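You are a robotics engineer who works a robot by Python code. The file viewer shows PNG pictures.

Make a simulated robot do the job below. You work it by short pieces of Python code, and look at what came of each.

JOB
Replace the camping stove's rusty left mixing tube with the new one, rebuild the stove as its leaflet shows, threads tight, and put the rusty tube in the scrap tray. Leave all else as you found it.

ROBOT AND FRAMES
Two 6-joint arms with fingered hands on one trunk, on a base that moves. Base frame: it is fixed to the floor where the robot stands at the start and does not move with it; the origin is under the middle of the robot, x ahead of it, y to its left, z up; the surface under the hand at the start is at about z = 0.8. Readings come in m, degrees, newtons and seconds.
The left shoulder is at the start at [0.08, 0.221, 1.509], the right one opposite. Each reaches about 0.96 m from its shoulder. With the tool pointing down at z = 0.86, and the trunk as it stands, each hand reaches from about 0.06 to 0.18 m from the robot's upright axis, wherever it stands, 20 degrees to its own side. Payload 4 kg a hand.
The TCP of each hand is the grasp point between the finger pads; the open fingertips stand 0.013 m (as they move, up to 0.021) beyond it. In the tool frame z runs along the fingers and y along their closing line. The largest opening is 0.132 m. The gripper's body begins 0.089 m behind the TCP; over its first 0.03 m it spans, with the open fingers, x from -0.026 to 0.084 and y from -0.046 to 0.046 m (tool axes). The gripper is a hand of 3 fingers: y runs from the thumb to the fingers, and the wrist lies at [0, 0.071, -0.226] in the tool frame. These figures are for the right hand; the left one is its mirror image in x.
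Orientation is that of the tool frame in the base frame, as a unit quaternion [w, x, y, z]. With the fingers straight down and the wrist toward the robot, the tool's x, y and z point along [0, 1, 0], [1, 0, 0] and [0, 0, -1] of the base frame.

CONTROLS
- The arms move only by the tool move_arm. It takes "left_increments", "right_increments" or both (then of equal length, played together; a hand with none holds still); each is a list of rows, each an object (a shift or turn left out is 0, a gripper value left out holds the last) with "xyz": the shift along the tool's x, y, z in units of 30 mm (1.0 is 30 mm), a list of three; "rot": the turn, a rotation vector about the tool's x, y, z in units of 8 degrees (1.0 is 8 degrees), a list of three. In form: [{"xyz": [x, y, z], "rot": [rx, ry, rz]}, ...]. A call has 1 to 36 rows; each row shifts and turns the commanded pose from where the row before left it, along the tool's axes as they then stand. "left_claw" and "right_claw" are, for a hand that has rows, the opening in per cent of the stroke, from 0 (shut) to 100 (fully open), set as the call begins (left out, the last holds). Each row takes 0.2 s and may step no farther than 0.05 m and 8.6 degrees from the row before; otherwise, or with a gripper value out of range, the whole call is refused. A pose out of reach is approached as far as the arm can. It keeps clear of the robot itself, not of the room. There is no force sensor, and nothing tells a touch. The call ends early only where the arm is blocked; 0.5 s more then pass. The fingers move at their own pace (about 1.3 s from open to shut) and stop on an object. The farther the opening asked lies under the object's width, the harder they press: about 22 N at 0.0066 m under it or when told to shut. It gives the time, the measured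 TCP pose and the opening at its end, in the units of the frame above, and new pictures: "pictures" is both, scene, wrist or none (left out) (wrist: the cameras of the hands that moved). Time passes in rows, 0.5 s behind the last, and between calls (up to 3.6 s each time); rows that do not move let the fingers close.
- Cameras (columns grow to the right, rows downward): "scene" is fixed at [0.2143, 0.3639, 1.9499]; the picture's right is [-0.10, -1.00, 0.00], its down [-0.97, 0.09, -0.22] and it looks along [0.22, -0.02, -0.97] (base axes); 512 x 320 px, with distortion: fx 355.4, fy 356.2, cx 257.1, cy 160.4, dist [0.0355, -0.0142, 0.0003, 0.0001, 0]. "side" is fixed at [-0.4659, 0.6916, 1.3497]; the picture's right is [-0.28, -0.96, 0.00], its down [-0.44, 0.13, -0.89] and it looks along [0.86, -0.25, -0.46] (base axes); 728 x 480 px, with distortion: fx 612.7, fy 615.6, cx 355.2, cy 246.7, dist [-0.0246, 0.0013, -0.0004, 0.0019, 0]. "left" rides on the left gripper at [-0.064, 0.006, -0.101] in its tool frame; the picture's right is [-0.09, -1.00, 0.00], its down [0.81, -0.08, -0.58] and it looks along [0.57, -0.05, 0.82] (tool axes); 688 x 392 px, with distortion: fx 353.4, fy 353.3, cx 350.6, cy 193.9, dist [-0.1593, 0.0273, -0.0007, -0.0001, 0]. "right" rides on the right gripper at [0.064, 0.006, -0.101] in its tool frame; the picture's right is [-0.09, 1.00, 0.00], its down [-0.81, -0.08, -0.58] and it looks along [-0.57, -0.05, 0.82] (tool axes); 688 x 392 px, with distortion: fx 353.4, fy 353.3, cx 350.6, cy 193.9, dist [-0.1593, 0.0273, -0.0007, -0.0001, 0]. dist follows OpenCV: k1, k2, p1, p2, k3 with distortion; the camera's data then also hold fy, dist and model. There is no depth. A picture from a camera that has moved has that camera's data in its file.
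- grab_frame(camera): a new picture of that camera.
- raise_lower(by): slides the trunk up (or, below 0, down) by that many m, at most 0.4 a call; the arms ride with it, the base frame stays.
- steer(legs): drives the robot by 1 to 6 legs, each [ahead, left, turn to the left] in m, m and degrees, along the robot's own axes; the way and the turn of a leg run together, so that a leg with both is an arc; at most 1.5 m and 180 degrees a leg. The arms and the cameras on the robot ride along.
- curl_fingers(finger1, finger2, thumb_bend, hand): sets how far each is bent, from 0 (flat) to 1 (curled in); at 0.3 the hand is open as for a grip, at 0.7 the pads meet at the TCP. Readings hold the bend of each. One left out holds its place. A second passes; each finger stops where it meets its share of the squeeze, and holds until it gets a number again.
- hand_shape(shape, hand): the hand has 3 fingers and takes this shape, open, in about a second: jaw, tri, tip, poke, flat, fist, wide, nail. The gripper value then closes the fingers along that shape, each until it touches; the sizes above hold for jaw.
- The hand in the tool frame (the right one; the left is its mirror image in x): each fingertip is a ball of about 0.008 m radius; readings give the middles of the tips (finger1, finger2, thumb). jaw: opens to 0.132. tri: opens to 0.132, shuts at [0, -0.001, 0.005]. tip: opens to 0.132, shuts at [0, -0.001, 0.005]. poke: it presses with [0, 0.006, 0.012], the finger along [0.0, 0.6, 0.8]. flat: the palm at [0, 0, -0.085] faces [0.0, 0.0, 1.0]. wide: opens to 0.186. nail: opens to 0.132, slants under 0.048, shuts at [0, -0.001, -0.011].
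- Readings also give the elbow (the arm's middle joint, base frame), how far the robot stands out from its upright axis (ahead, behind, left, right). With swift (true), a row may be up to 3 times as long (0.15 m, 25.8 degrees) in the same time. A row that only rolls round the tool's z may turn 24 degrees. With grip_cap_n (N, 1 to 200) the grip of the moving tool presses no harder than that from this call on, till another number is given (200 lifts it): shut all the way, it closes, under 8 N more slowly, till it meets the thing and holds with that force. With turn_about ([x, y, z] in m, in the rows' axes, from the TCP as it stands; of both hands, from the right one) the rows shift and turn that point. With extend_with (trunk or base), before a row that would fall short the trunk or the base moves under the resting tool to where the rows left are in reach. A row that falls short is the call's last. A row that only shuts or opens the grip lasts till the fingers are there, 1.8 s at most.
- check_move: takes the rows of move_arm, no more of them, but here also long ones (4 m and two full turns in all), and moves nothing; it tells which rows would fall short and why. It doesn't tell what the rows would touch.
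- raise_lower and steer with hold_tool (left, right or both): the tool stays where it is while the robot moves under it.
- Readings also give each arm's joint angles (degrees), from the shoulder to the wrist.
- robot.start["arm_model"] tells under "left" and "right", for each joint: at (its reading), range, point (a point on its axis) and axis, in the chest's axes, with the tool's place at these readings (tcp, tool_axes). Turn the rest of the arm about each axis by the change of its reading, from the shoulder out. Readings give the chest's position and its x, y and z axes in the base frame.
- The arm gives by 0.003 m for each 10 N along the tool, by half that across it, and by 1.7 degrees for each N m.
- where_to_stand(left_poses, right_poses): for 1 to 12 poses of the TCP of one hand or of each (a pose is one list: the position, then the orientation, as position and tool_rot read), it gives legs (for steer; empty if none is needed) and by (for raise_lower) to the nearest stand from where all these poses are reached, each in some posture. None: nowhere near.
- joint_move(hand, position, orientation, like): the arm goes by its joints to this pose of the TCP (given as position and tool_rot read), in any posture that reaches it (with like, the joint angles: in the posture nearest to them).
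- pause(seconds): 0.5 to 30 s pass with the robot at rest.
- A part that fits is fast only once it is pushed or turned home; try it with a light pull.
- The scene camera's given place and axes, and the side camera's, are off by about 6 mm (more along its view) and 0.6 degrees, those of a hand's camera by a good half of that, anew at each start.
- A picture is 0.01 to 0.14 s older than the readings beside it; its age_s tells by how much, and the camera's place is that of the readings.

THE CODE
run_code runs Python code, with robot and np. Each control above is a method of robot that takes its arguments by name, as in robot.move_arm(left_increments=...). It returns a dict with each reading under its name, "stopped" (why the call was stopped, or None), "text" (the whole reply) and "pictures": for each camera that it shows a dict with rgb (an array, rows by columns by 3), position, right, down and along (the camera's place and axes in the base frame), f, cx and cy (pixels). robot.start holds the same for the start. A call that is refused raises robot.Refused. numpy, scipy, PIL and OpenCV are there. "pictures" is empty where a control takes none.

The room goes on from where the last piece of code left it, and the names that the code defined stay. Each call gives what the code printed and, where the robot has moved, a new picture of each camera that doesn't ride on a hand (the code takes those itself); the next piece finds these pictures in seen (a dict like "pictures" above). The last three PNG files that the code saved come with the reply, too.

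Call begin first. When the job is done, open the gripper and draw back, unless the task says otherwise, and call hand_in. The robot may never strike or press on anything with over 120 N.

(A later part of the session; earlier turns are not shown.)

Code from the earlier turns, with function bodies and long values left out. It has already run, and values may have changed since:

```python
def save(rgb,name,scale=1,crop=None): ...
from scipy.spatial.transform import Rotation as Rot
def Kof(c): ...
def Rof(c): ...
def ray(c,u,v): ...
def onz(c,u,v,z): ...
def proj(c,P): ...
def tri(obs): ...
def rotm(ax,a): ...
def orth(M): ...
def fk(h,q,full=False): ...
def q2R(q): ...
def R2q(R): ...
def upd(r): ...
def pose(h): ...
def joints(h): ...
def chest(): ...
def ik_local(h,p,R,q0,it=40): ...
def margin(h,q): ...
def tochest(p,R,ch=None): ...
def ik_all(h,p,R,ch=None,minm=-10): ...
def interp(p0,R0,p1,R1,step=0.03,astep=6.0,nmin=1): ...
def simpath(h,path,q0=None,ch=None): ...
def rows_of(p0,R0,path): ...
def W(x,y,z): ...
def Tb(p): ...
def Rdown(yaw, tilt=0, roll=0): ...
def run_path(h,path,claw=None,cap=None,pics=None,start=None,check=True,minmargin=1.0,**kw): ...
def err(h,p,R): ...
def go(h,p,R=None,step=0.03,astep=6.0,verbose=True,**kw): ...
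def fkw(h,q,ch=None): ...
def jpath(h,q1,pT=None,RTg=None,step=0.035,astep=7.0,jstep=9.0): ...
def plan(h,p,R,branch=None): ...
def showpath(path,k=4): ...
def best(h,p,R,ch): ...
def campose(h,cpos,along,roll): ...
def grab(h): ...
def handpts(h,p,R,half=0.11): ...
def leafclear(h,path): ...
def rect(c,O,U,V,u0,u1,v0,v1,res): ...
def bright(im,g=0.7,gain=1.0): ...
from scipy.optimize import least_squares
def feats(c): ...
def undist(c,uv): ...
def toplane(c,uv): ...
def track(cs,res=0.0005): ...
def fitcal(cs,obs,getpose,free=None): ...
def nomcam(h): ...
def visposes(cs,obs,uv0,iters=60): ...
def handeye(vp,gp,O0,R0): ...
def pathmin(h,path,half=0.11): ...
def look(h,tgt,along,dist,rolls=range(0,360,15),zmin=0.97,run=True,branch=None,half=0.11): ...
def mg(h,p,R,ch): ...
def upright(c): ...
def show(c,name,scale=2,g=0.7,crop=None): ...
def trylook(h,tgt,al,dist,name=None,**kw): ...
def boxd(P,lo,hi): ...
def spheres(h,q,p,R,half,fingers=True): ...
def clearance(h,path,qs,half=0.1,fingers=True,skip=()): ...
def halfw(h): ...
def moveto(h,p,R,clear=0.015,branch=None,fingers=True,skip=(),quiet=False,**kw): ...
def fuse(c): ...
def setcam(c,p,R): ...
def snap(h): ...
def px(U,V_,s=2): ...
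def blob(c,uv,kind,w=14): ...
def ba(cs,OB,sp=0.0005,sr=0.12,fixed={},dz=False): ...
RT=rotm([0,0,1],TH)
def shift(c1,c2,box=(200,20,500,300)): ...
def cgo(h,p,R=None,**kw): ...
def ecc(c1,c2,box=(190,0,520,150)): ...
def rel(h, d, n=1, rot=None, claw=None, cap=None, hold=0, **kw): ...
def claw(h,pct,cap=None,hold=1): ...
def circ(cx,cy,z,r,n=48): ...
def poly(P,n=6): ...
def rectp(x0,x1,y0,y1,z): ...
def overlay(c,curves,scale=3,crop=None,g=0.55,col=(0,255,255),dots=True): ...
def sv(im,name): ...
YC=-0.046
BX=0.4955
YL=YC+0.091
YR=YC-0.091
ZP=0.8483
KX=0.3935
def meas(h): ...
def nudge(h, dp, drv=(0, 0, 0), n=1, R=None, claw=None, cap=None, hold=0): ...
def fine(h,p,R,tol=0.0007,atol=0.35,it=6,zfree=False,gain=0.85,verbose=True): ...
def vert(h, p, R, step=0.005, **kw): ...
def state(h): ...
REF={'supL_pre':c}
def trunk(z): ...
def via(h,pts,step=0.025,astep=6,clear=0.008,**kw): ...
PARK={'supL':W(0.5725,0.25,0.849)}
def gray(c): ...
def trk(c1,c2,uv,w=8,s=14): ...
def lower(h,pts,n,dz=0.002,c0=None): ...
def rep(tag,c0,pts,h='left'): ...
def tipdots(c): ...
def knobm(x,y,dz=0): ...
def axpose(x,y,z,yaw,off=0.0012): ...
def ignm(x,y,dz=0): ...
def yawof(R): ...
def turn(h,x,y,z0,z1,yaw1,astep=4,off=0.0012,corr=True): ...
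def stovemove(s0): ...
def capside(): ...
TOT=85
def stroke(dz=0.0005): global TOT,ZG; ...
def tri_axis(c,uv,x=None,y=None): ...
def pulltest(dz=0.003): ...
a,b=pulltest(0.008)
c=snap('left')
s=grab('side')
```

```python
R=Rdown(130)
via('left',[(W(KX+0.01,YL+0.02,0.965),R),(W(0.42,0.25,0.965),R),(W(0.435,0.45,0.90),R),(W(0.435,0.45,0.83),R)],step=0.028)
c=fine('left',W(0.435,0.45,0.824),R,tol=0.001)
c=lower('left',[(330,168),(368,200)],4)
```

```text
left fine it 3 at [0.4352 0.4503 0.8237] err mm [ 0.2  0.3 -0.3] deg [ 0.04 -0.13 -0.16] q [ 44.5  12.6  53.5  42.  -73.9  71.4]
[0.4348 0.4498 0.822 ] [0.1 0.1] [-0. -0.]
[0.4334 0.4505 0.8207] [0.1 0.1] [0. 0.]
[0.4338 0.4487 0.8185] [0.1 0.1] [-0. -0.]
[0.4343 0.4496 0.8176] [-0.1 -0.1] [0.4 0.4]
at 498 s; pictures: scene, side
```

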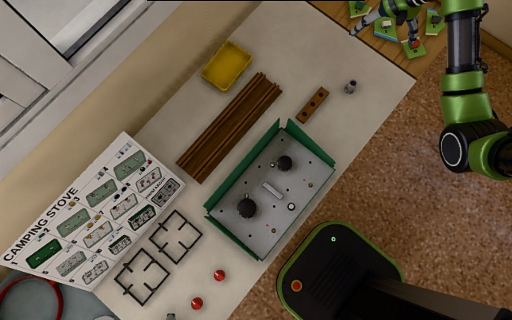

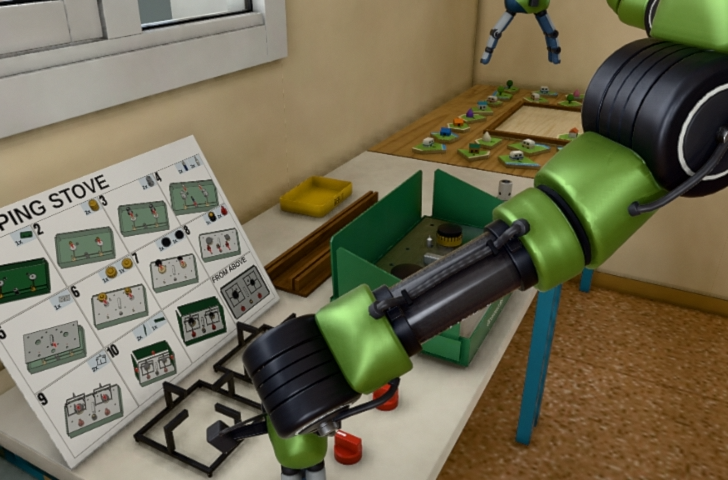

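```python
claw('left',36);c=snap('left');REF['ign_park']=c;PARK['ign']=c['ftp'].copy();print(Tb(c['ftp']),np.round(blob(c,(347,188),'yellow',34),1))
nudge('left',(0,0,0.06),n=4)
via('left',[(W(0.45,0.3,1.0),Rdown(120)),(W(0.5,0.1,1.02),Rdown(110))],step=0.035)
claw('left',100)
U=[]
for tgt,al,dist in (([0.47,-0.046,0.85],[0,0,-1],0.28),([0.48,0.02,0.86],[0.45,-0.3,-0.8],0.27),([0.47,-0.10,0.86],[0.35,-0.55,-0.7],0.27)):
    c=trylook('left',tgt,al,dist,zmin=0.965,half=0.08,rolls=[0,15,345,30,330])
    if c is not None: U.append(c)
for i,c in enumerate(U): sv(overlay(c,[],2,(130,0,600,392)),'u%d.png'%i)
```

```text
[0.4333 0.4498 0.8169] [349.9 186.4]
roll 0 q [-35.1  -8.1 103.9  21.1 -51.3 101.2] tcp [ 0.4766 -0.0456  1.0117]
roll 0 q [  7.  -23.8  94.5  74.4 -76.6  -6.3] tcp [0.4141 0.0644 0.9894]
no [0.35, -0.55, -0.7]
at 510 s; pictures: scene, side, u0.png, u1.png
```

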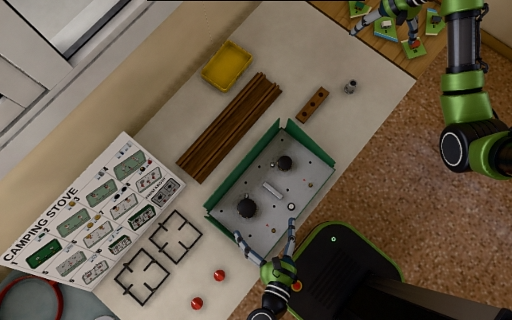

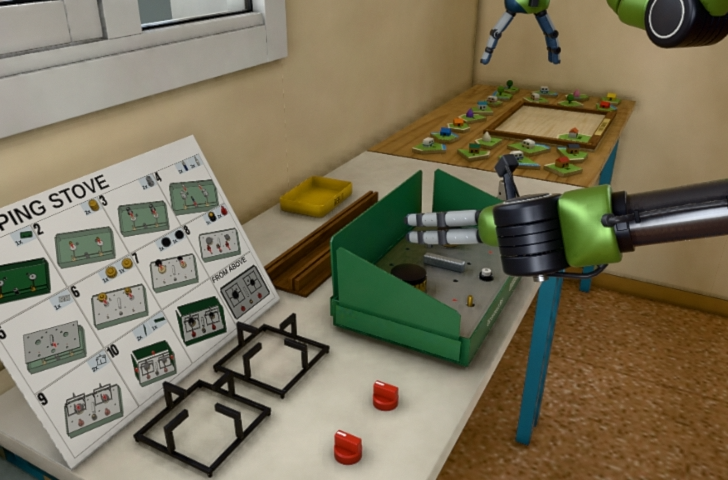

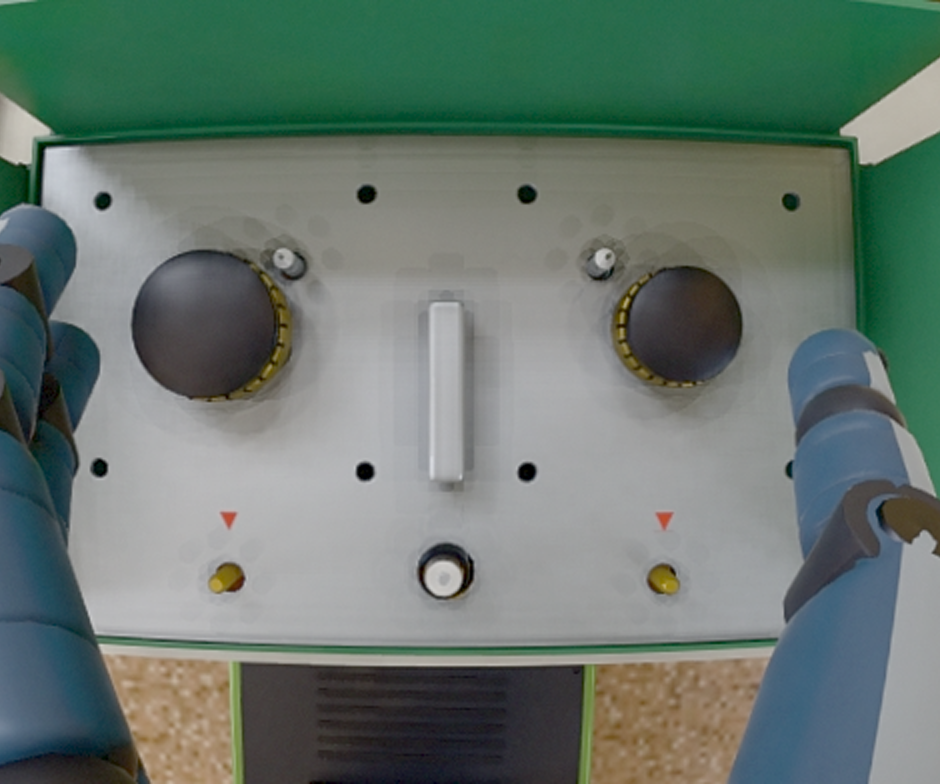

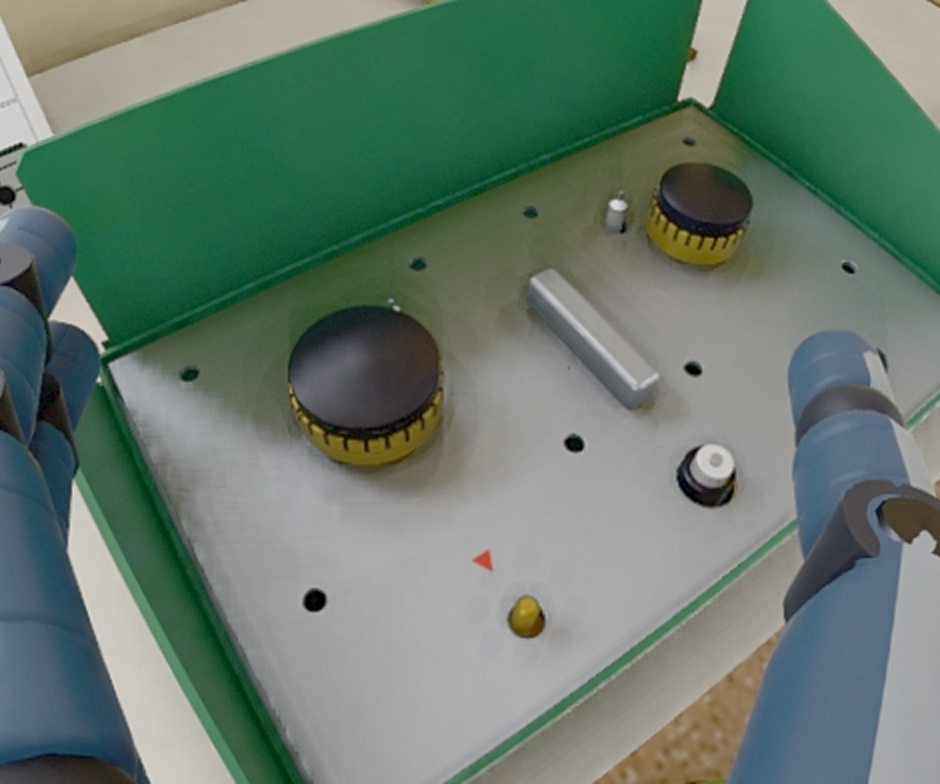

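```python
from scipy.ndimage import map_coordinates, gaussian_filter
def projf(c,P,dpose=None):
    o=np.array(c['position']);Rc=Rof(c) if '_R' not in c else c['_R']
    if dpose is not None: o=o+RT@dpose[:3];Rc=Rot.from_rotvec(RT@dpose[3:]).as_matrix()@Rc
    Q=(np.asarray(P)@RT.T-o)@Rc;x=Q[:,0]/Q[:,2];y=Q[:,1]/Q[:,2];k1,k2,p1,p2,k3=c['dist'];r2=x*x+y*y;f=1+k1*r2+k2*r2*r2
    return np.c_[c['f']*(x*f+2*p1*x*y+p2*(r2+2*x*x))+c['cx'],c['fy']*(y*f+p1*(r2+2*y*y)+2*p2*x*y)+c['cy']]
def arc(cx,cy,z,r,a0=0,a1=360,n=None):
    n=n or max(8,int(abs(a1-a0)/10));a=np.radians(np.linspace(a0,a1,n,endpoint=abs(a1-a0)<360));return np.c_[cx+r*np.cos(a),cy+r*np.sin(a),np.full(n,z)]
def seg(a,b,n=10): return np.linspace(np.array(a,float),np.array(b,float),n)
def prep(c):
    if '_im' not in c: c['_im']=gaussian_filter((np.asarray(c['rgb'])/255.)**0.7,(0.5,0.5,0))
    return c['_im']
def findedge(c,uv,rad,thr=0.02):
    im=prep(c);t=np.gradient(uv,axis=0);t/=np.linalg.norm(t,axis=1,keepdims=True)+1e-9;n=np.c_[-t[:,1],t[:,0]]
    s=np.arange(-rad-1,rad+1.01,0.25);G=uv[:,None]+s[None,:,None]*n[:,None]
    pr=sum(np.stack([map_coordinates(im[...,k],[G[...,1]+d*t[:,1:2],G[...,0]+d*t[:,0:1]],order=1,mode='nearest') for k in range(3)],-1) for d in (-0.7,0,0.7))/3
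    g=np.linalg.norm(pr[:,6:]-pr[:,:-6],axis=2)/1.5;ss=s[3:-3]
    i=(g*np.exp(-0.5*(ss/(1.3*rad))**2)).argmax(1);m=g[np.arange(len(i)),i]
    w=np.clip(g-0.7*m[:,None],0,None)*(np.abs(ss[None]-ss[i][:,None])<1.3);off=(w*ss).sum(1)/(w.sum(1)+1e-12)
    H,Wd=im.shape[:2];ok=(m>thr)&(uv[:,0]>2)&(uv[:,1]>2)&(uv[:,0]<Wd-3)&(uv[:,1]<H-3)&(np.abs(off)<rad)
    return uv+off[:,None]*n,n,ok
def efit(fn,x0,sig,rads=(4,2.5,1.5,1.5),thr=0.02,pxs=0.5):
    # fn(x)-> list of (cam, points3d, dpose or None)
    x0=np.array(x0,float);x=x0.copy();sig=np.array(sig,float)
    for rad in rads:
        T=[findedge(c,projf(c,P,d),rad,thr) for c,P,d in fn(x)]
        def f(z):
            xx=x0+z*sig;return np.concatenate([(((projf(c,P,d)-e)*n).sum(1)*ok)/pxs for (c,P,d),(e,n,ok) in zip(fn(xx),T)]+[z])
        s=least_squares(f,(x-x0)/sig,loss='cauchy',f_scale=max(1.0,rad/2),diff_step=None,max_nfev=25);x=x0+s.x*sig
    ok=np.concatenate([t[2] for t in T]);r=s.fun[:len(ok)][ok]*pxs
    return x,dict(n=int(ok.sum()),of=len(ok),rms=round(float(np.median(np.abs(r))*1.48),2) if len(r) else 9)
HD=0.0575
def platecur(x):
    cx,cy,z,th,bx,by,hd,hr=x[:8];L=[]
    for sy in (1,-1):
        for a in (1,-1):
            for b in (1,-1): L.append(arc(bx+a*hd,sy*by+b*hd,0,hr,n=14))
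    Rz=rotm([0,0,1],th);return [P@Rz.T+[cx,cy,z] for P in L]
x0=[0.4715,YC,ZP,0,0.024,0.091,0.057,0.0038]+[0]*12
def fn(x): return [(c,P,x[8+6*i:14+6*i]) for i,c in enumerate(U) for P in platecur(x)]
x,info=efit(fn,x0,[.003,.003,.003,.02,1e-6,.002,.002,.001]+([.0005]*3+[.002]*3)*2);print(x,info)
UP=x.copy()
for i,c in enumerate(U):
    d=x[8+6*i:14+6*i];setcam(c,c['position']+RT@d[:3],Rot.from_rotvec(RT@d[3:]).as_matrix()@Rof(c))
cur=[circ(BX,YL,0.8755,0.030),circ(BX,YL,0.852,0.031),circ(BX,YL,0.867,0.031),circ(BX,YR,0.8755,0.0225),circ(BX,YR,0.852,0.0235),circ(BX,YR,0.867,0.0235)]+platecur(x)
sv(np.hstack([overlay(U[1],cur,7,(265,140,365,245)),overlay(U[1],cur,7,(420,55,520,160))]),'a.png')
```

```text
[ 0.4702 -0.0468  0.8487 -0.001   0.024   0.0904  0.0573  0.0038 -0.0001 -0.0002 -0.0005  0.0006  0.003  -0.0002  0.0001  0.0003  0.0004  0.0012
 -0.0009  0.0028] {'n': 218, 'of': 224, 'rms': 0.23}
at 510 s; pictures: a.png
```

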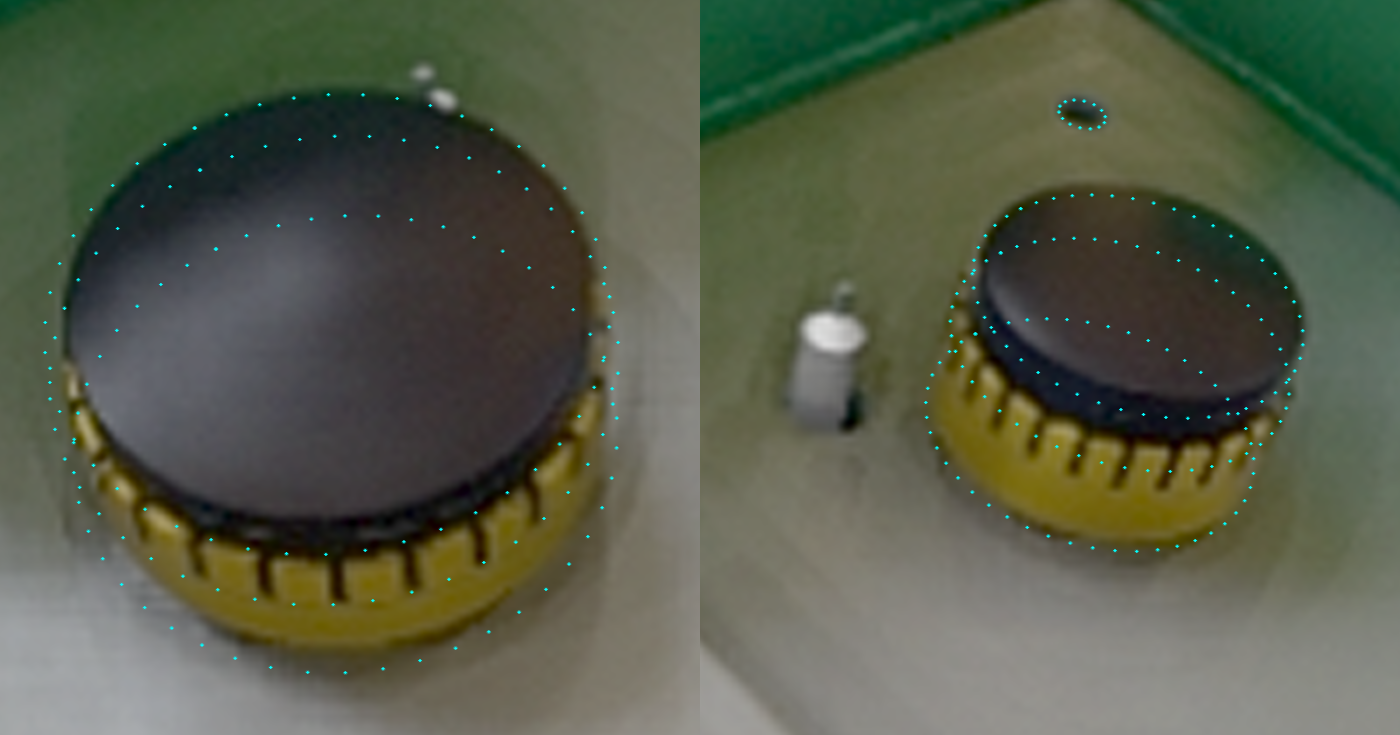

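```python
def facing(c,cx,cy):
    o=Tb(c['position']);return np.degrees(np.arctan2(o[1]-cy,o[0]-cx))
for nm,y0,r0 in (('L',0.0438,0.029),('R',-0.137,0.0225)):
    def fn(x):
        cx,cy,rc,zc,rh,zb=x;L=[]
        for i,c in enumerate(U):
            a=facing(c,cx,cy);L.append((c,arc(cx,cy,zc,rc,a+100,a+260),None));L.append((c,arc(cx,cy,zb,rh,a-60,a+60),None))
            if i==0: L.append((c,arc(cx,cy,zc,rc,a-80,a+80),None))
        return L
    x,info=efit(fn,[0.4945,y0,r0,0.877,r0+0.0008,0.854],[.002,.002,.002,.003,.002,.003]);print(nm,x,info)
    if nm=='L': BL_=x
    else: BR_=x
print('battery top',tri([(U[0],*px(445+260,579)),(U[1],*px(715+260,460))])[0]@RT)
print('stemL top',tri([(U[0],*px(216+260,585)),(U[1],*px(526+260,603))])[0]@RT)
print('elL tip',tri([(U[0],*px(281+260,258)),(U[1],*px(391+260,301))])[0]@RT)
print('elR tip',tri([(U[0],*px(607+260,258)),(U[1],*px(621+260,194))])[0]@RT)
for nm,(x0,y0,r0) in dict(stemL=(0.3935,0.044,0.006),stemR=(0.3935,-0.137,0.006),ign=(0.396,-0.047,0.0115)).items():
    x,info=efit(lambda x:[(U[0],arc(x[0],x[1],0.8487,x[2]),None)],[x0,y0,r0],[.002,.002,.002],rads=(2.5,1.5,1));print(nm,'hole',x,info)
c=U[1];print('slot bottom', Tb(onz(c,265+338/7,140+600/7,0.86)))
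for nm,x,uvs in (('L',BL_,[(265+338/7,140+558/7),(265+338/7,140+600/7)]),('R',BR_,[(420+(1130-700)/7,55+444/7),(420+(1120-700)/7,55+485/7)])):
    for uv in uvs:
        o,d=ray(c,*uv);o=Tb(o);d=Tb(d);ts=np.linspace(0.15,0.45,3000);P=o+ts[:,None]*d;k=np.argmax(np.linalg.norm(P[:,:2]-x[:2],axis=1)<x[4]);print(nm,P[k])
```

```text
Traceback (most recent call last):
  File "code53", line 11, in <module>
    x,info=efit(fn,[0.4945,y0,r0,0.877,r0+0.0008,0.854],[.002,.002,.002,.003,.002,.003]);print(nm,x,info)
           ~~~~^^^^^^^^^^^^^^^^^^^^^^^^^^^^^^^^^^^^^^^^^^^^^^^^^^^^^^^^^^^^^^^^^^^^^^^^^
  File "code52", line 30, in efit
    s=least_squares(f,(x-x0)/sig,loss='cauchy',f_scale=max(1.0,rad/2),diff_step=None,max_nfev=25);x=x0+s.x*sig
  File "code52", line 29, in f
    xx=x0+z*sig;return np.concatenate([(((projf(c,P,d)-e)*n).sum(1)*ok)/pxs for (c,P,d),(e,n,ok) in zip(fn(xx),T)]+[z])
                                          ~~~~~~~~~~~~^~
ValueError: operands could not be broadcast together with shapes (12,2) (11,2)
at 510 s; pictures: none, as the robot has not moved
```

```python
def arc(cx,cy,z,r,a0=0,a1=360,n=None):
    n=n or max(8,int(round(abs(a1-a0)/10+0.01)));a=np.radians(np.linspace(a0,a1,n,endpoint=abs(a1-a0)<359));return np.c_[cx+r*np.cos(a),cy+r*np.sin(a),np.full(n,z)]
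for nm,y0,r0 in (('L',0.0438,0.029),('R',-0.137,0.0225)):
    x,info=efit(fn,[0.4945,y0,r0,0.877,r0+0.0008,0.854],[.002,.002,.002,.003,.002,.003]);print(nm,x,info)
    if nm=='L': BL_=x
    else: BR_=x
print('battery top',tri([(U[0],*px(445+260,579)),(U[1],*px(715+260,460))])[0]@RT)
print('stemL top',tri([(U[0],*px(216+260,585)),(U[1],*px(526+260,603))])[0]@RT)
print('elL tip',tri([(U[0],*px(281+260,258)),(U[1],*px(391+260,301))])[0]@RT)
print('elR tip',tri([(U[0],*px(607+260,258)),(U[1],*px(621+260,194))])[0]@RT)
for nm,(x0,y0,r0) in dict(stemL=(0.3935,0.044,0.006),stemR=(0.3935,-0.137,0.006),ign=(0.396,-0.047,0.0115)).items():
    x,info=efit(lambda x:[(U[0],arc(x[0],x[1],0.8487,x[2]),None)],[x0,y0,r0],[.002,.002,.002],rads=(2.5,1.5,1));print(nm,'hole',x,info)
c=U[1]
for nm,x,uvs in (('L',BL_,[(265+338/7,140+558/7),(265+338/7,140+600/7)]),('R',BR_,[(420+(1130-700)/7,55+444/7),(420+(1120-700)/7,55+485/7)])):
    for uv in uvs:
        o,d=ray(c,*uv);o=Tb(o);d=Tb(d);ts=np.linspace(0.15,0.45,3000);P=o+ts[:,None]*d;k=np.argmax(np.linalg.norm(P[:,:2]-x[:2],axis=1)<x[4]);print(nm,P[k])
```

```text
L [0.4953 0.0444 0.0284 0.8778 0.029  0.8541] {'n': 66, 'of': 72, 'rms': 0.24}
R [ 0.495  -0.1361  0.0224  0.8783  0.023   0.8546] {'n': 70, 'of': 72, 'rms': 0.24}
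battery top [ 0.3966 -0.0463  0.8631]
stemL top [0.3932 0.0445 0.865 ]
elL tip [0.5214 0.0169 0.8703]
elR tip [ 0.521  -0.1082  0.8702]
stemL hole [0.3919 0.0439 0.0065] {'n': 32, 'of': 36, 'rms': 0.09}
stemR hole [ 0.3914 -0.1375  0.0066] {'n': 36, 'of': 36, 'rms': 0.24}
ign hole [ 0.3962 -0.0468  0.0115] {'n': 34, 'of': 36, 'rms': 0.35}
L [0.4699 0.0583 0.872 ]
L [0.4702 0.059  0.8634]
R [ 0.4786 -0.1201  0.871 ]
R [ 0.4781 -0.1206  0.8638]
at 510 s; pictures: none, as the robot has not moved
```

```python
BL=np.array([0.4953,0.0444]);BR=np.array([0.495,-0.1361])
def headm(x,y,big,dz=0):
    rc,rh=(0.0284,0.029) if big else (0.0224,0.023)
    return [circ(x,y,0.878+dz,rc),circ(x,y,0.8543+dz,rh)]
go('left',pose('left')[0]+W(0.03,0,0.05),verbose=False)
claw('left',53)
moveto('left',*axpose(*BL,0.99,90,0.001),branch=-1,clear=0.01)
via('left',[axpose(*BL,0.90,90,0.001)],step=0.015);fine('left',*axpose(*BL,0.90,90,0.001))
vert('left',*axpose(*BL,0.8665,90,0.001));c=fine('left',*axpose(*BL,0.8665,90,0.001));REF['headL_pre']=c
claw('left',0);state('left');c0=snap('left');REF['headL_grip']=c0;s0=grab('side')
for k in range(3):
    nudge('left',(0,0,0.002),n=2);c1=rep('pull',c0,[(365,82),(400,228)]);print('   stove',stovemove(s0))
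sv(np.hstack([overlay(c,headm(*BL,True)+tipdots(c),2,(200,20,520,290)),overlay(c1,[],2,(200,20,520,290))]),'a.png')
```

```text
left at [0.498  0.0408 0.9908] q [-13.3   6.5  90.7  38.2 -86.3 105.8] clear (0.0483, 'sL')
left fine it 0 at [0.496  0.0435 0.8997] err mm [ 0.7  0.1 -0.3] deg [-0.   -0.13  0.09] q [-13.1   7.7  73.7  40.3 -74.   95.3]
left fine it 6 at [0.4954 0.043  0.8659] err mm [ 0.1 -0.4 -0.6] deg [-0.1  -0.17  0.06] q [-13.1   9.6  65.4  41.9 -69.1  90.7]
left open 0.0503 bend [0.55, 0.55, 0.54] tips [[-0.0118, 0.033, 0.0059], [0.0121, 0.0323, 0.0045], [0.0004, -0.0327, 0.003]] tcp [0.4957 0.0441 0.8666]
pull [0.4949 0.0433 0.8678] 0.0503 [-7.8 -3.   0.7] [-0.  1.  1.]
   stove [array([0.1, 0. ]), array([-0.,  0.])]
pull [0.4953 0.0437 0.87  ] 0.0503 [1.6 1.  0.6] [-0.1  1.   1. ]
   stove [array([ 0.1, -0.1]), array([-0.,  0.])]
pull [0.4949 0.043  0.8716] 0.0504 [14.  -7.   0.6] [-0.1  1.4  1. ]
   stove [array([0.1, 0. ]), array([-0., -0.])]
at 528 s; pictures: scene, side, a.png
```

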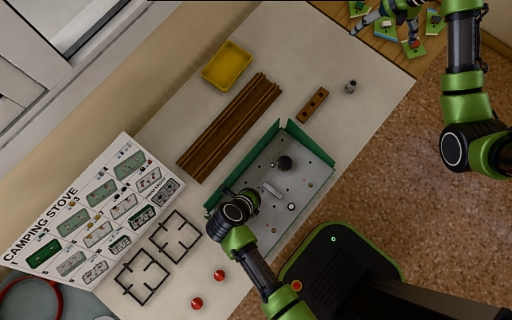

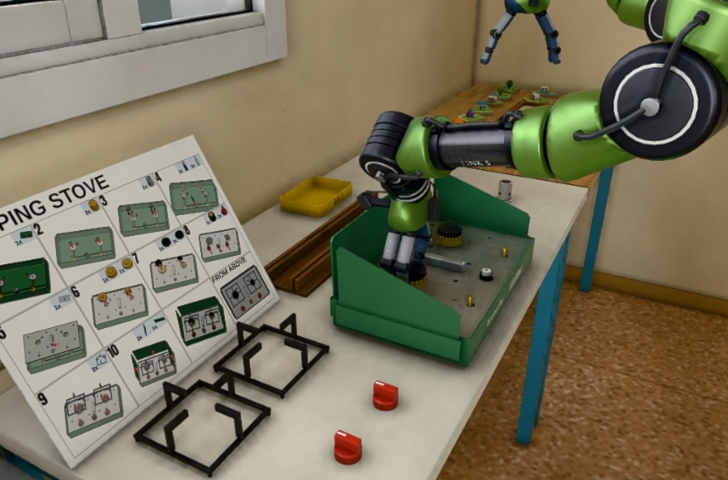

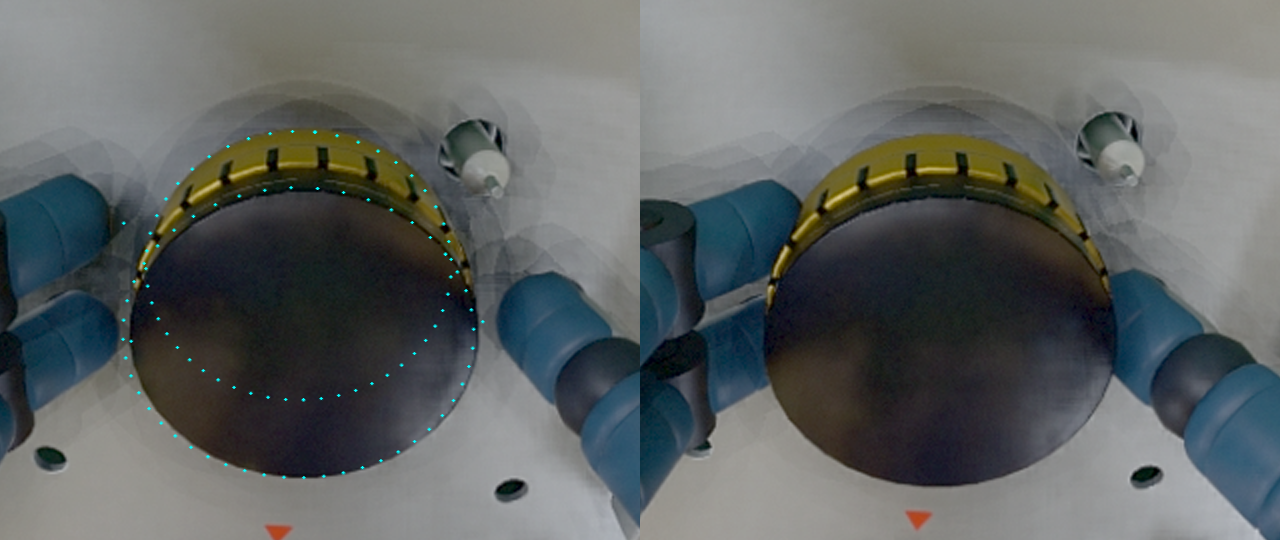

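```python
PT=[(336,102),(400,228)]
nudge('left',(0,0,0.008),n=4);c1=rep('pull',c0,PT)
nudge('left',(0,0,0.012),n=4);c1=rep('pull',c0,PT);s1=grab('side')
nudge('left',(0,0,0.03),n=5);c1=rep('pull',c0,PT);s2=grab('side');REF['headL_up']=c1
sv(np.hstack([overlay(c1,[],2,(220,0,490,270)),np.vstack([overlay(s,[],4,(370,232.5,470,300),g=0.6) for s in (s1,s2)])]),'a.png')
```

```text
pull [0.4949 0.0434 0.8804] 0.0504 [0.7 0.2 0.9] [-0.9  1.8  0.9]
pull [0.4958 0.0434 0.8918] 0.0504 [0.8 0.3 0.9] [-2.9  5.4  0.9]
pull [0.4953 0.0438 0.9229] 0.0503 [0.9 0.3 0.9] [-4.2  7.2  0.9]
at 532 s; pictures: scene, side, a.png
```

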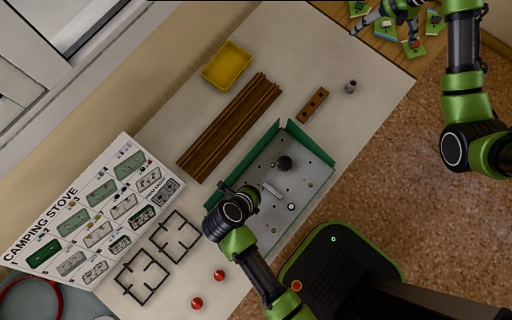

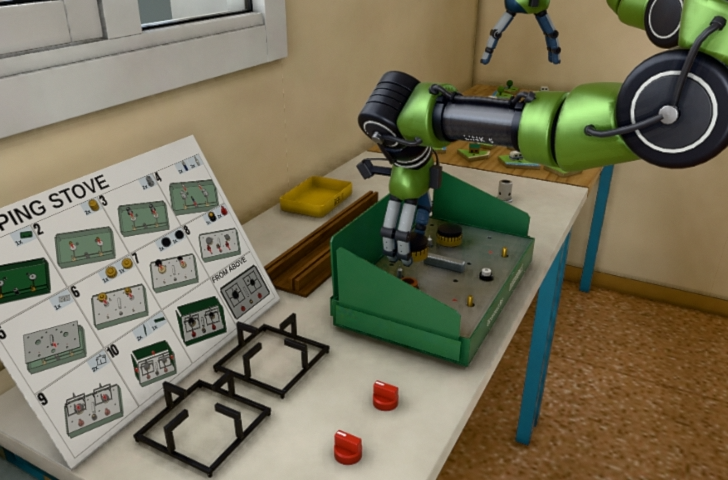

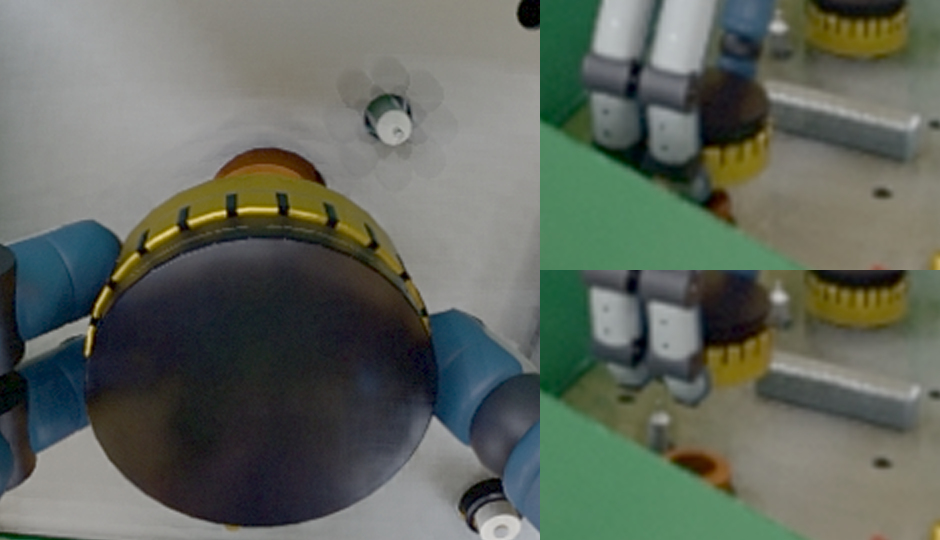

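```python
R=Rdown(90)
via('left',[(W(0.495,0.044,0.985),R),(W(0.495,0.255,0.985),R),(W(0.50,0.265,0.90),R)],step=0.02)
trunk(1.55)
via('left',[(W(0.50,0.265,0.835),R)],step=0.012)
c=fine('left',W(0.50,0.265,0.832),R,tol=0.001);s=grab('side')
PT=[(336,102),(360,100)]
c0=c
for k in range(9):
    nudge('left',(0,0,-0.002));c=snap('left');t=trk(c0,c,PT[0]);print(Tb(c['ftp']),t)
    if np.abs(t[:2]).max()>0.7 or c['ftp'][2]<0.8145: break
sv(np.hstack([overlay(c,[],2,(220,20,490,290)),overlay(s,[],5.4,(310,320,410,420),g=0.6)]),'a.png')
```

```text
left fine it 1 at [0.499  0.265  0.8329] err mm [-1.  -0.   0.9] deg [-0.12 -0.27  0.19] q [ 17.1  11.2  62.8  38.5 -87.3  67.5]
[0.5    0.2649 0.8312] [0. 0. 1.]
[0.5009 0.265  0.8276] [0. 0. 1.]
[0.4996 0.2644 0.8251] [ 2.1 -0.1  1. ]
at 541 s; pictures: scene, side, a.png
```

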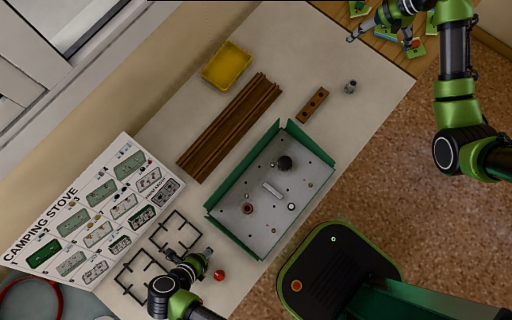

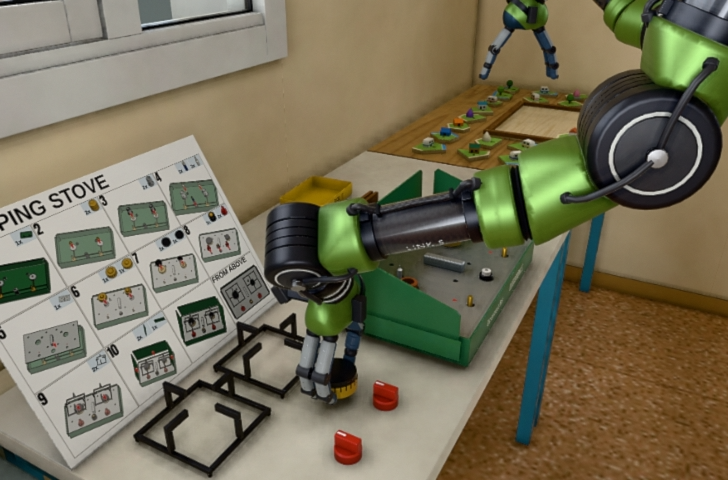

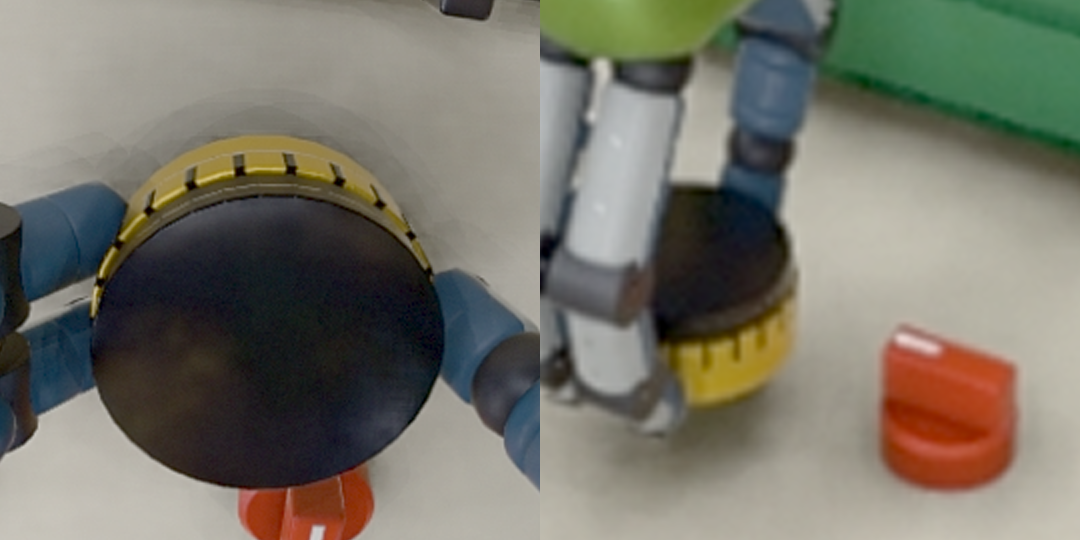

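```python
def xf(P,x): # part-frame points -> table frame, x=(x,y,z,rx,ry,rz)
    return np.asarray(P)@Rot.from_rotvec(x[3:6]).as_matrix().T+x[:3]
def fithead(c,x0,big,rads=(5,3,1.5,1.5)):
    rc,rh=(0.0284,0.029) if big else (0.0224,0.023);a=facing(c,x0[0],x0[1])
    M=[arc(0,0,0.0237,rc,a+95,a+265,30),arc(0,0,0,rh,a-45,a+45,20),arc(0,0,0.0237,rc,a-60,a+60,16)]
    x,info=efit(lambda x:[(c,xf(P,np.r_[x,0]),None) for P in M],np.r_[x0,0,0],[.003,.003,.003,.05,.05],rads=rads)
    print('head bottom centre',x[:3],'tilt deg',np.degrees(x[3:]).round(1),info,'rel tcp mm',((x[:3]-Tb(c['ftp']))*1000).round(1));return x,[xf(P,np.r_[x,0]) for P in M]
for k in (REF['headL_pre'],REF['headL_grip'],c0,c):
    x,M=fithead(k,Tb(k['ftp'])+[0,0.001,-0.012],True)
sv(overlay(c,M,3,(250,70,460,280)),'a.png')
```

```text
head bottom centre [0.4964 0.0435 0.8552] tilt deg [ 0.3 -2. ] {'n': 66, 'of': 66, 'rms': 0.41} rel tcp mm [  1.    0.6 -10.7]
head bottom centre [0.4961 0.0451 0.8564] tilt deg [-1.1  1. ] {'n': 65, 'of': 66, 'rms': 0.37} rel tcp mm [ 0.3  1.3 -9.5]
head bottom centre [0.4988 0.2661 0.8241] tilt deg [-0.6  2.6] {'n': 60, 'of': 66, 'rms': 0.34} rel tcp mm [-0.2  1.2 -8.8]
head bottom centre [0.4993 0.2649 0.8161] tilt deg [-1.5  3.7] {'n': 61, 'of': 66, 'rms': 0.48} rel tcp mm [-0.3  0.5 -9. ]
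at 541 s; pictures: a.png
```

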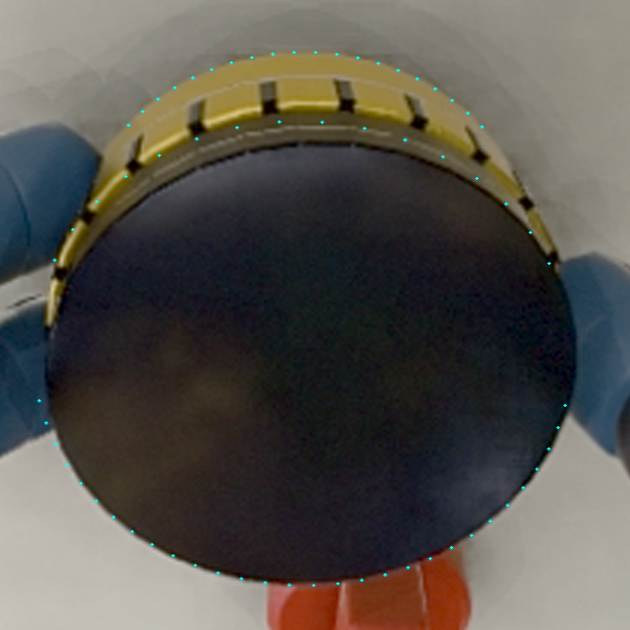

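```python
claw('left',43);c1=snap('left');claw('left',53);upd(robot.pause(seconds=1));c2=snap('left');REF['headL_park']=c2;PARK['headL']=c2['ftp'].copy();print(Tb(c2['ftp']))
sv(np.hstack([overlay(k,[],2,(220,50,490,290)) for k in (c1,c2)]),'a.png')
```

```text
[0.4991 0.2642 0.8254]
at 544 s; pictures: scene, side, a.png
```

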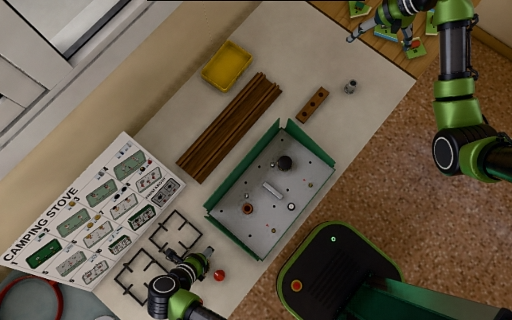

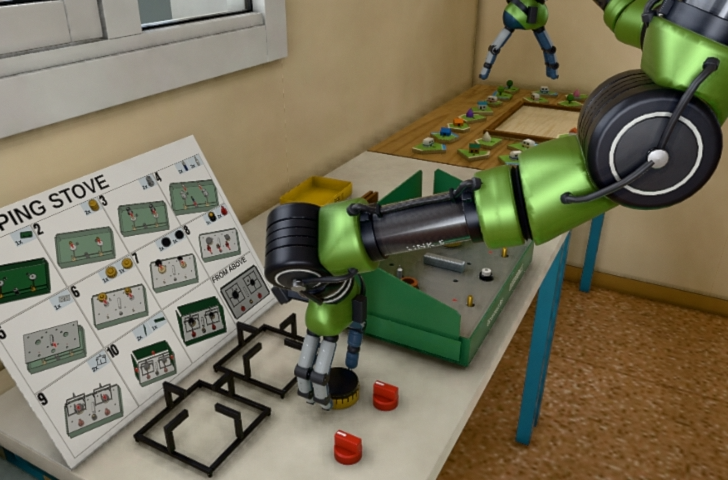

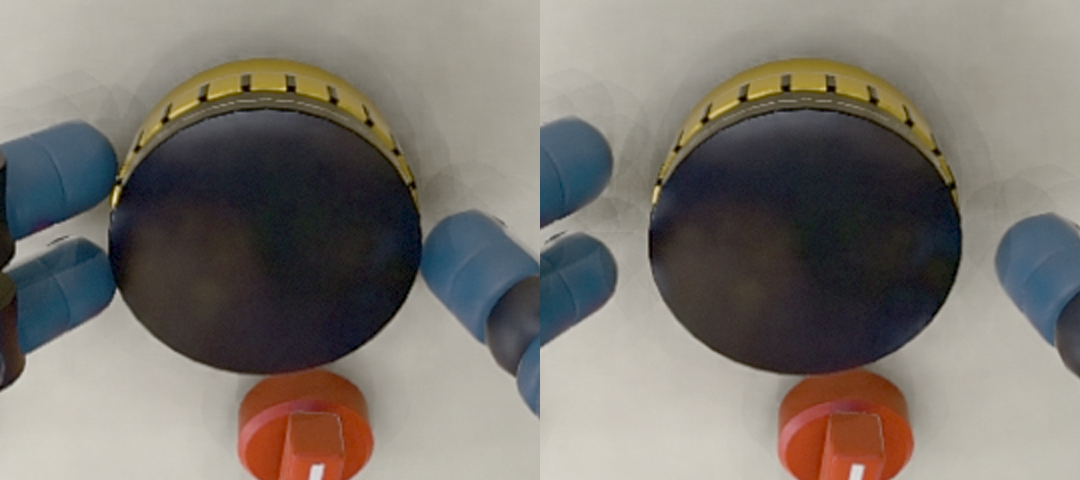

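```python
nudge('left',(0,0,0.05),n=6);claw('left',44)
R=Rdown(110)
via('left',[(W(0.5,0.255,0.985),R),(W(0.495,0.0,0.985),R),axpose(*BR,0.95,110),axpose(*BR,0.90,110)],step=0.03)
fine('left',*axpose(*BR,0.90,110))
vert('left',*axpose(*BR,0.8665,110));c=fine('left',*axpose(*BR,0.8665,110));REF['headR_pre']=c
claw('left',0);state('left');c0=snap('left');REF['headR_grip']=c0;s0=grab('side')
PT=[(340,112)]
for k in range(3):
    nudge('left',(0,0,0.002),n=2);c1=rep('pull',c0,PT);print('   stove',stovemove(s0))
sv(np.hstack([overlay(c,headm(*BR,False)+tipdots(c),2,(200,20,520,290)),overlay(c1,[],2,(200,20,520,290))]),'a.png')
```

```text
left fine it 2 at [ 0.4951 -0.1374  0.8994] err mm [-0.3 -0.1 -0.6] deg [-0.2   0.05 -0.01] q [-35.7  16.7  66.9  26.8 -51.5 136.1]
left fine it 1 at [ 0.4952 -0.1374  0.8665] err mm [-0.2 -0.1 -0. ] deg [ 0.03  0.18 -0.07] q [-35.7  18.7  58.3  29.3 -45.8 132.1]
left open 0.0399 bend [0.58, 0.58, 0.58] tips [[-0.0117, 0.0283, 0.0046], [0.0114, 0.0272, 0.005], [0.0002, -0.0258, 0.0026]] tcp [ 0.4952 -0.1378  0.8667]
pull [ 0.4954 -0.139   0.8677] 0.0399 [-0.  -0.1  1. ]
   stove [array([0. , 0.2]), array([ 0., -0.])]
pull [ 0.4949 -0.1379  0.8711] 0.0399 [-0.  -0.1  1. ]
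   stove [array([-0. ,  0.2]), array([ 0., -0.])]
pull [ 0.4958 -0.137   0.8728] 0.0399 [-0.  -0.1  1. ]
   stove [array([0. , 0.2]), array([ 0., -0.])]
at 558 s; pictures: scene, side, a.png
```

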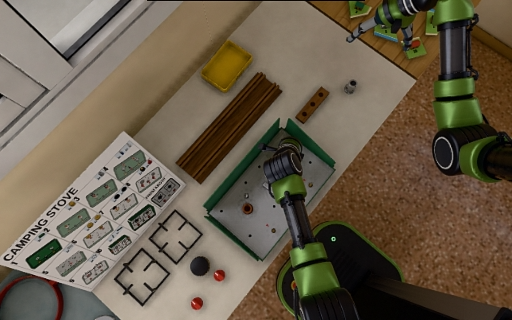

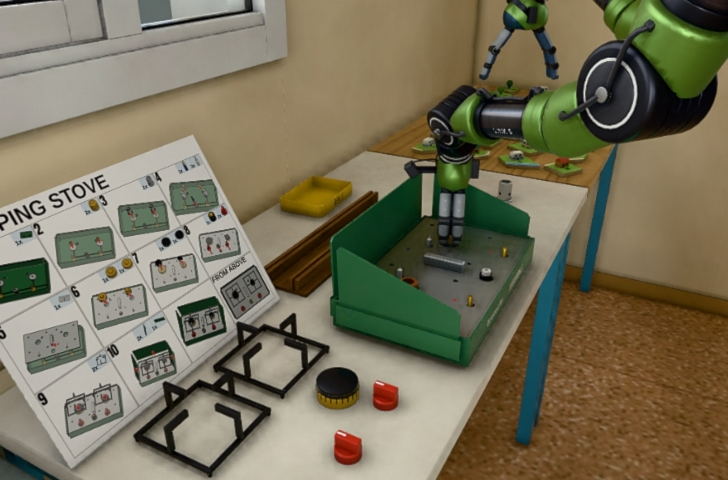

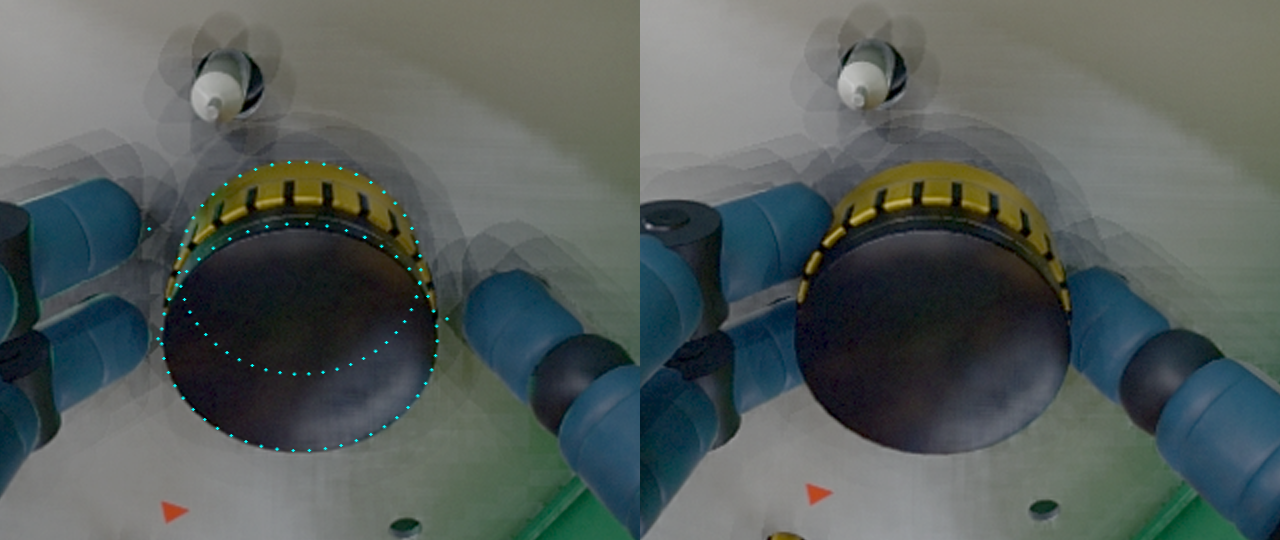

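```python
nudge('left',(0,0,0.014),n=7);nudge('left',(0,0,0.04),n=6);c1=rep('up',c0,PT);REF['headR_up']=c1
via('left',[(W(0.495,-0.1,0.985),R),(W(0.495,0.255,0.985),R),(W(0.50,0.40,0.92),R)],step=0.02)
trunk(1.52)
via('left',[(W(0.50,0.40,0.835),R)],step=0.012)
c=fine('left',W(0.50,0.40,0.832),R,tol=0.001);c0=rep('low',c0,PT)
for k in range(6):
    nudge('left',(0,0,-0.002));c=snap('left');t=trk(c0,c,PT[0]);print(Tb(c['ftp']),t)
    if np.abs(t[:2]).max()>0.5 or c['ftp'][2]<0.8245: break
claw('left',35);claw('left',44);upd(robot.pause(seconds=1));c2=snap('left');REF['headR_park']=c2;PARK['headR']=c2['ftp'].copy();print(Tb(c2['ftp']))
sv(np.hstack([overlay(k,[],2,(220,50,490,290)) for k in (c,c2)]),'a.png')
```

```text
up [ 0.4937 -0.1362  0.9264] 0.0402 [ 0.3 -0.2  0.9]
left fine it 1 at [0.4998 0.4005 0.8312] err mm [-0.2  0.5 -0.8] deg [-0.09 -0.21 -0.06] q [ 33.8  15.1  62.6  39.1 -88.3  72.3]
low [0.4998 0.4005 0.8312] 0.0397 [ 1.3 -0.9  0.9]
[0.5002 0.4008 0.8297] [-0.  0.  1.]
[0.5013 0.4004 0.8279] [ 1.6 -0.9  1. ]
[0.4997 0.4    0.8274]
at 576 s; pictures: scene, side, a.png
```

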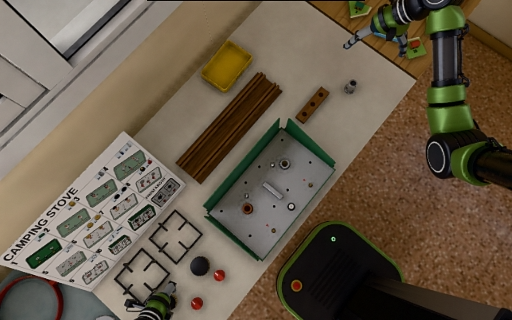

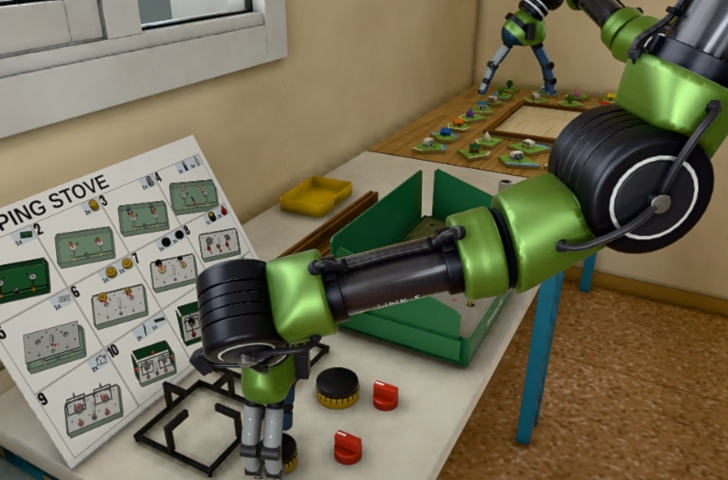

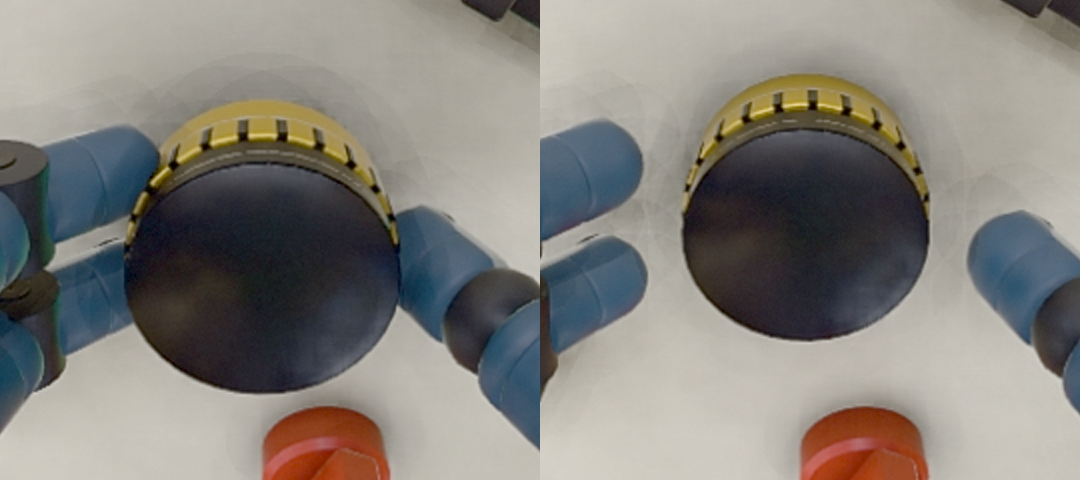

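```python
x,M=fithead(REF['headR_park'],[0.4997,0.401,0.80],False);xl,Ml=fithead(REF['headL_park'],[0.4991,0.265,0.80],True)
nudge('left',(0,0,0.06),n=6);trunk(1.583)
via('left',[(W(0.5,0.33,0.98),Rdown(110))]);claw('left',80)
c=snap('left');REF['park_view']=c;s=grab('side')
sv(overlay(c,M+Ml,2,(130,0,600,260)),'a.png');sv(overlay(s,[],5,(230,355,420,480),g=0.7),'b.png')
```

```text
head bottom centre [0.5011 0.4006 0.8016] tilt deg [ 0.7 -2.8] {'n': 66, 'of': 66, 'rms': 0.46} rel tcp mm [  1.4   0.6 -25.7]
head bottom centre [0.4968 0.2641 0.7997] tilt deg [-0.4  5.1] {'n': 65, 'of': 66, 'rms': 0.49} rel tcp mm [ -2.3  -0.  -25.7]
at 581 s; pictures: scene, side, a.png, b.png
```

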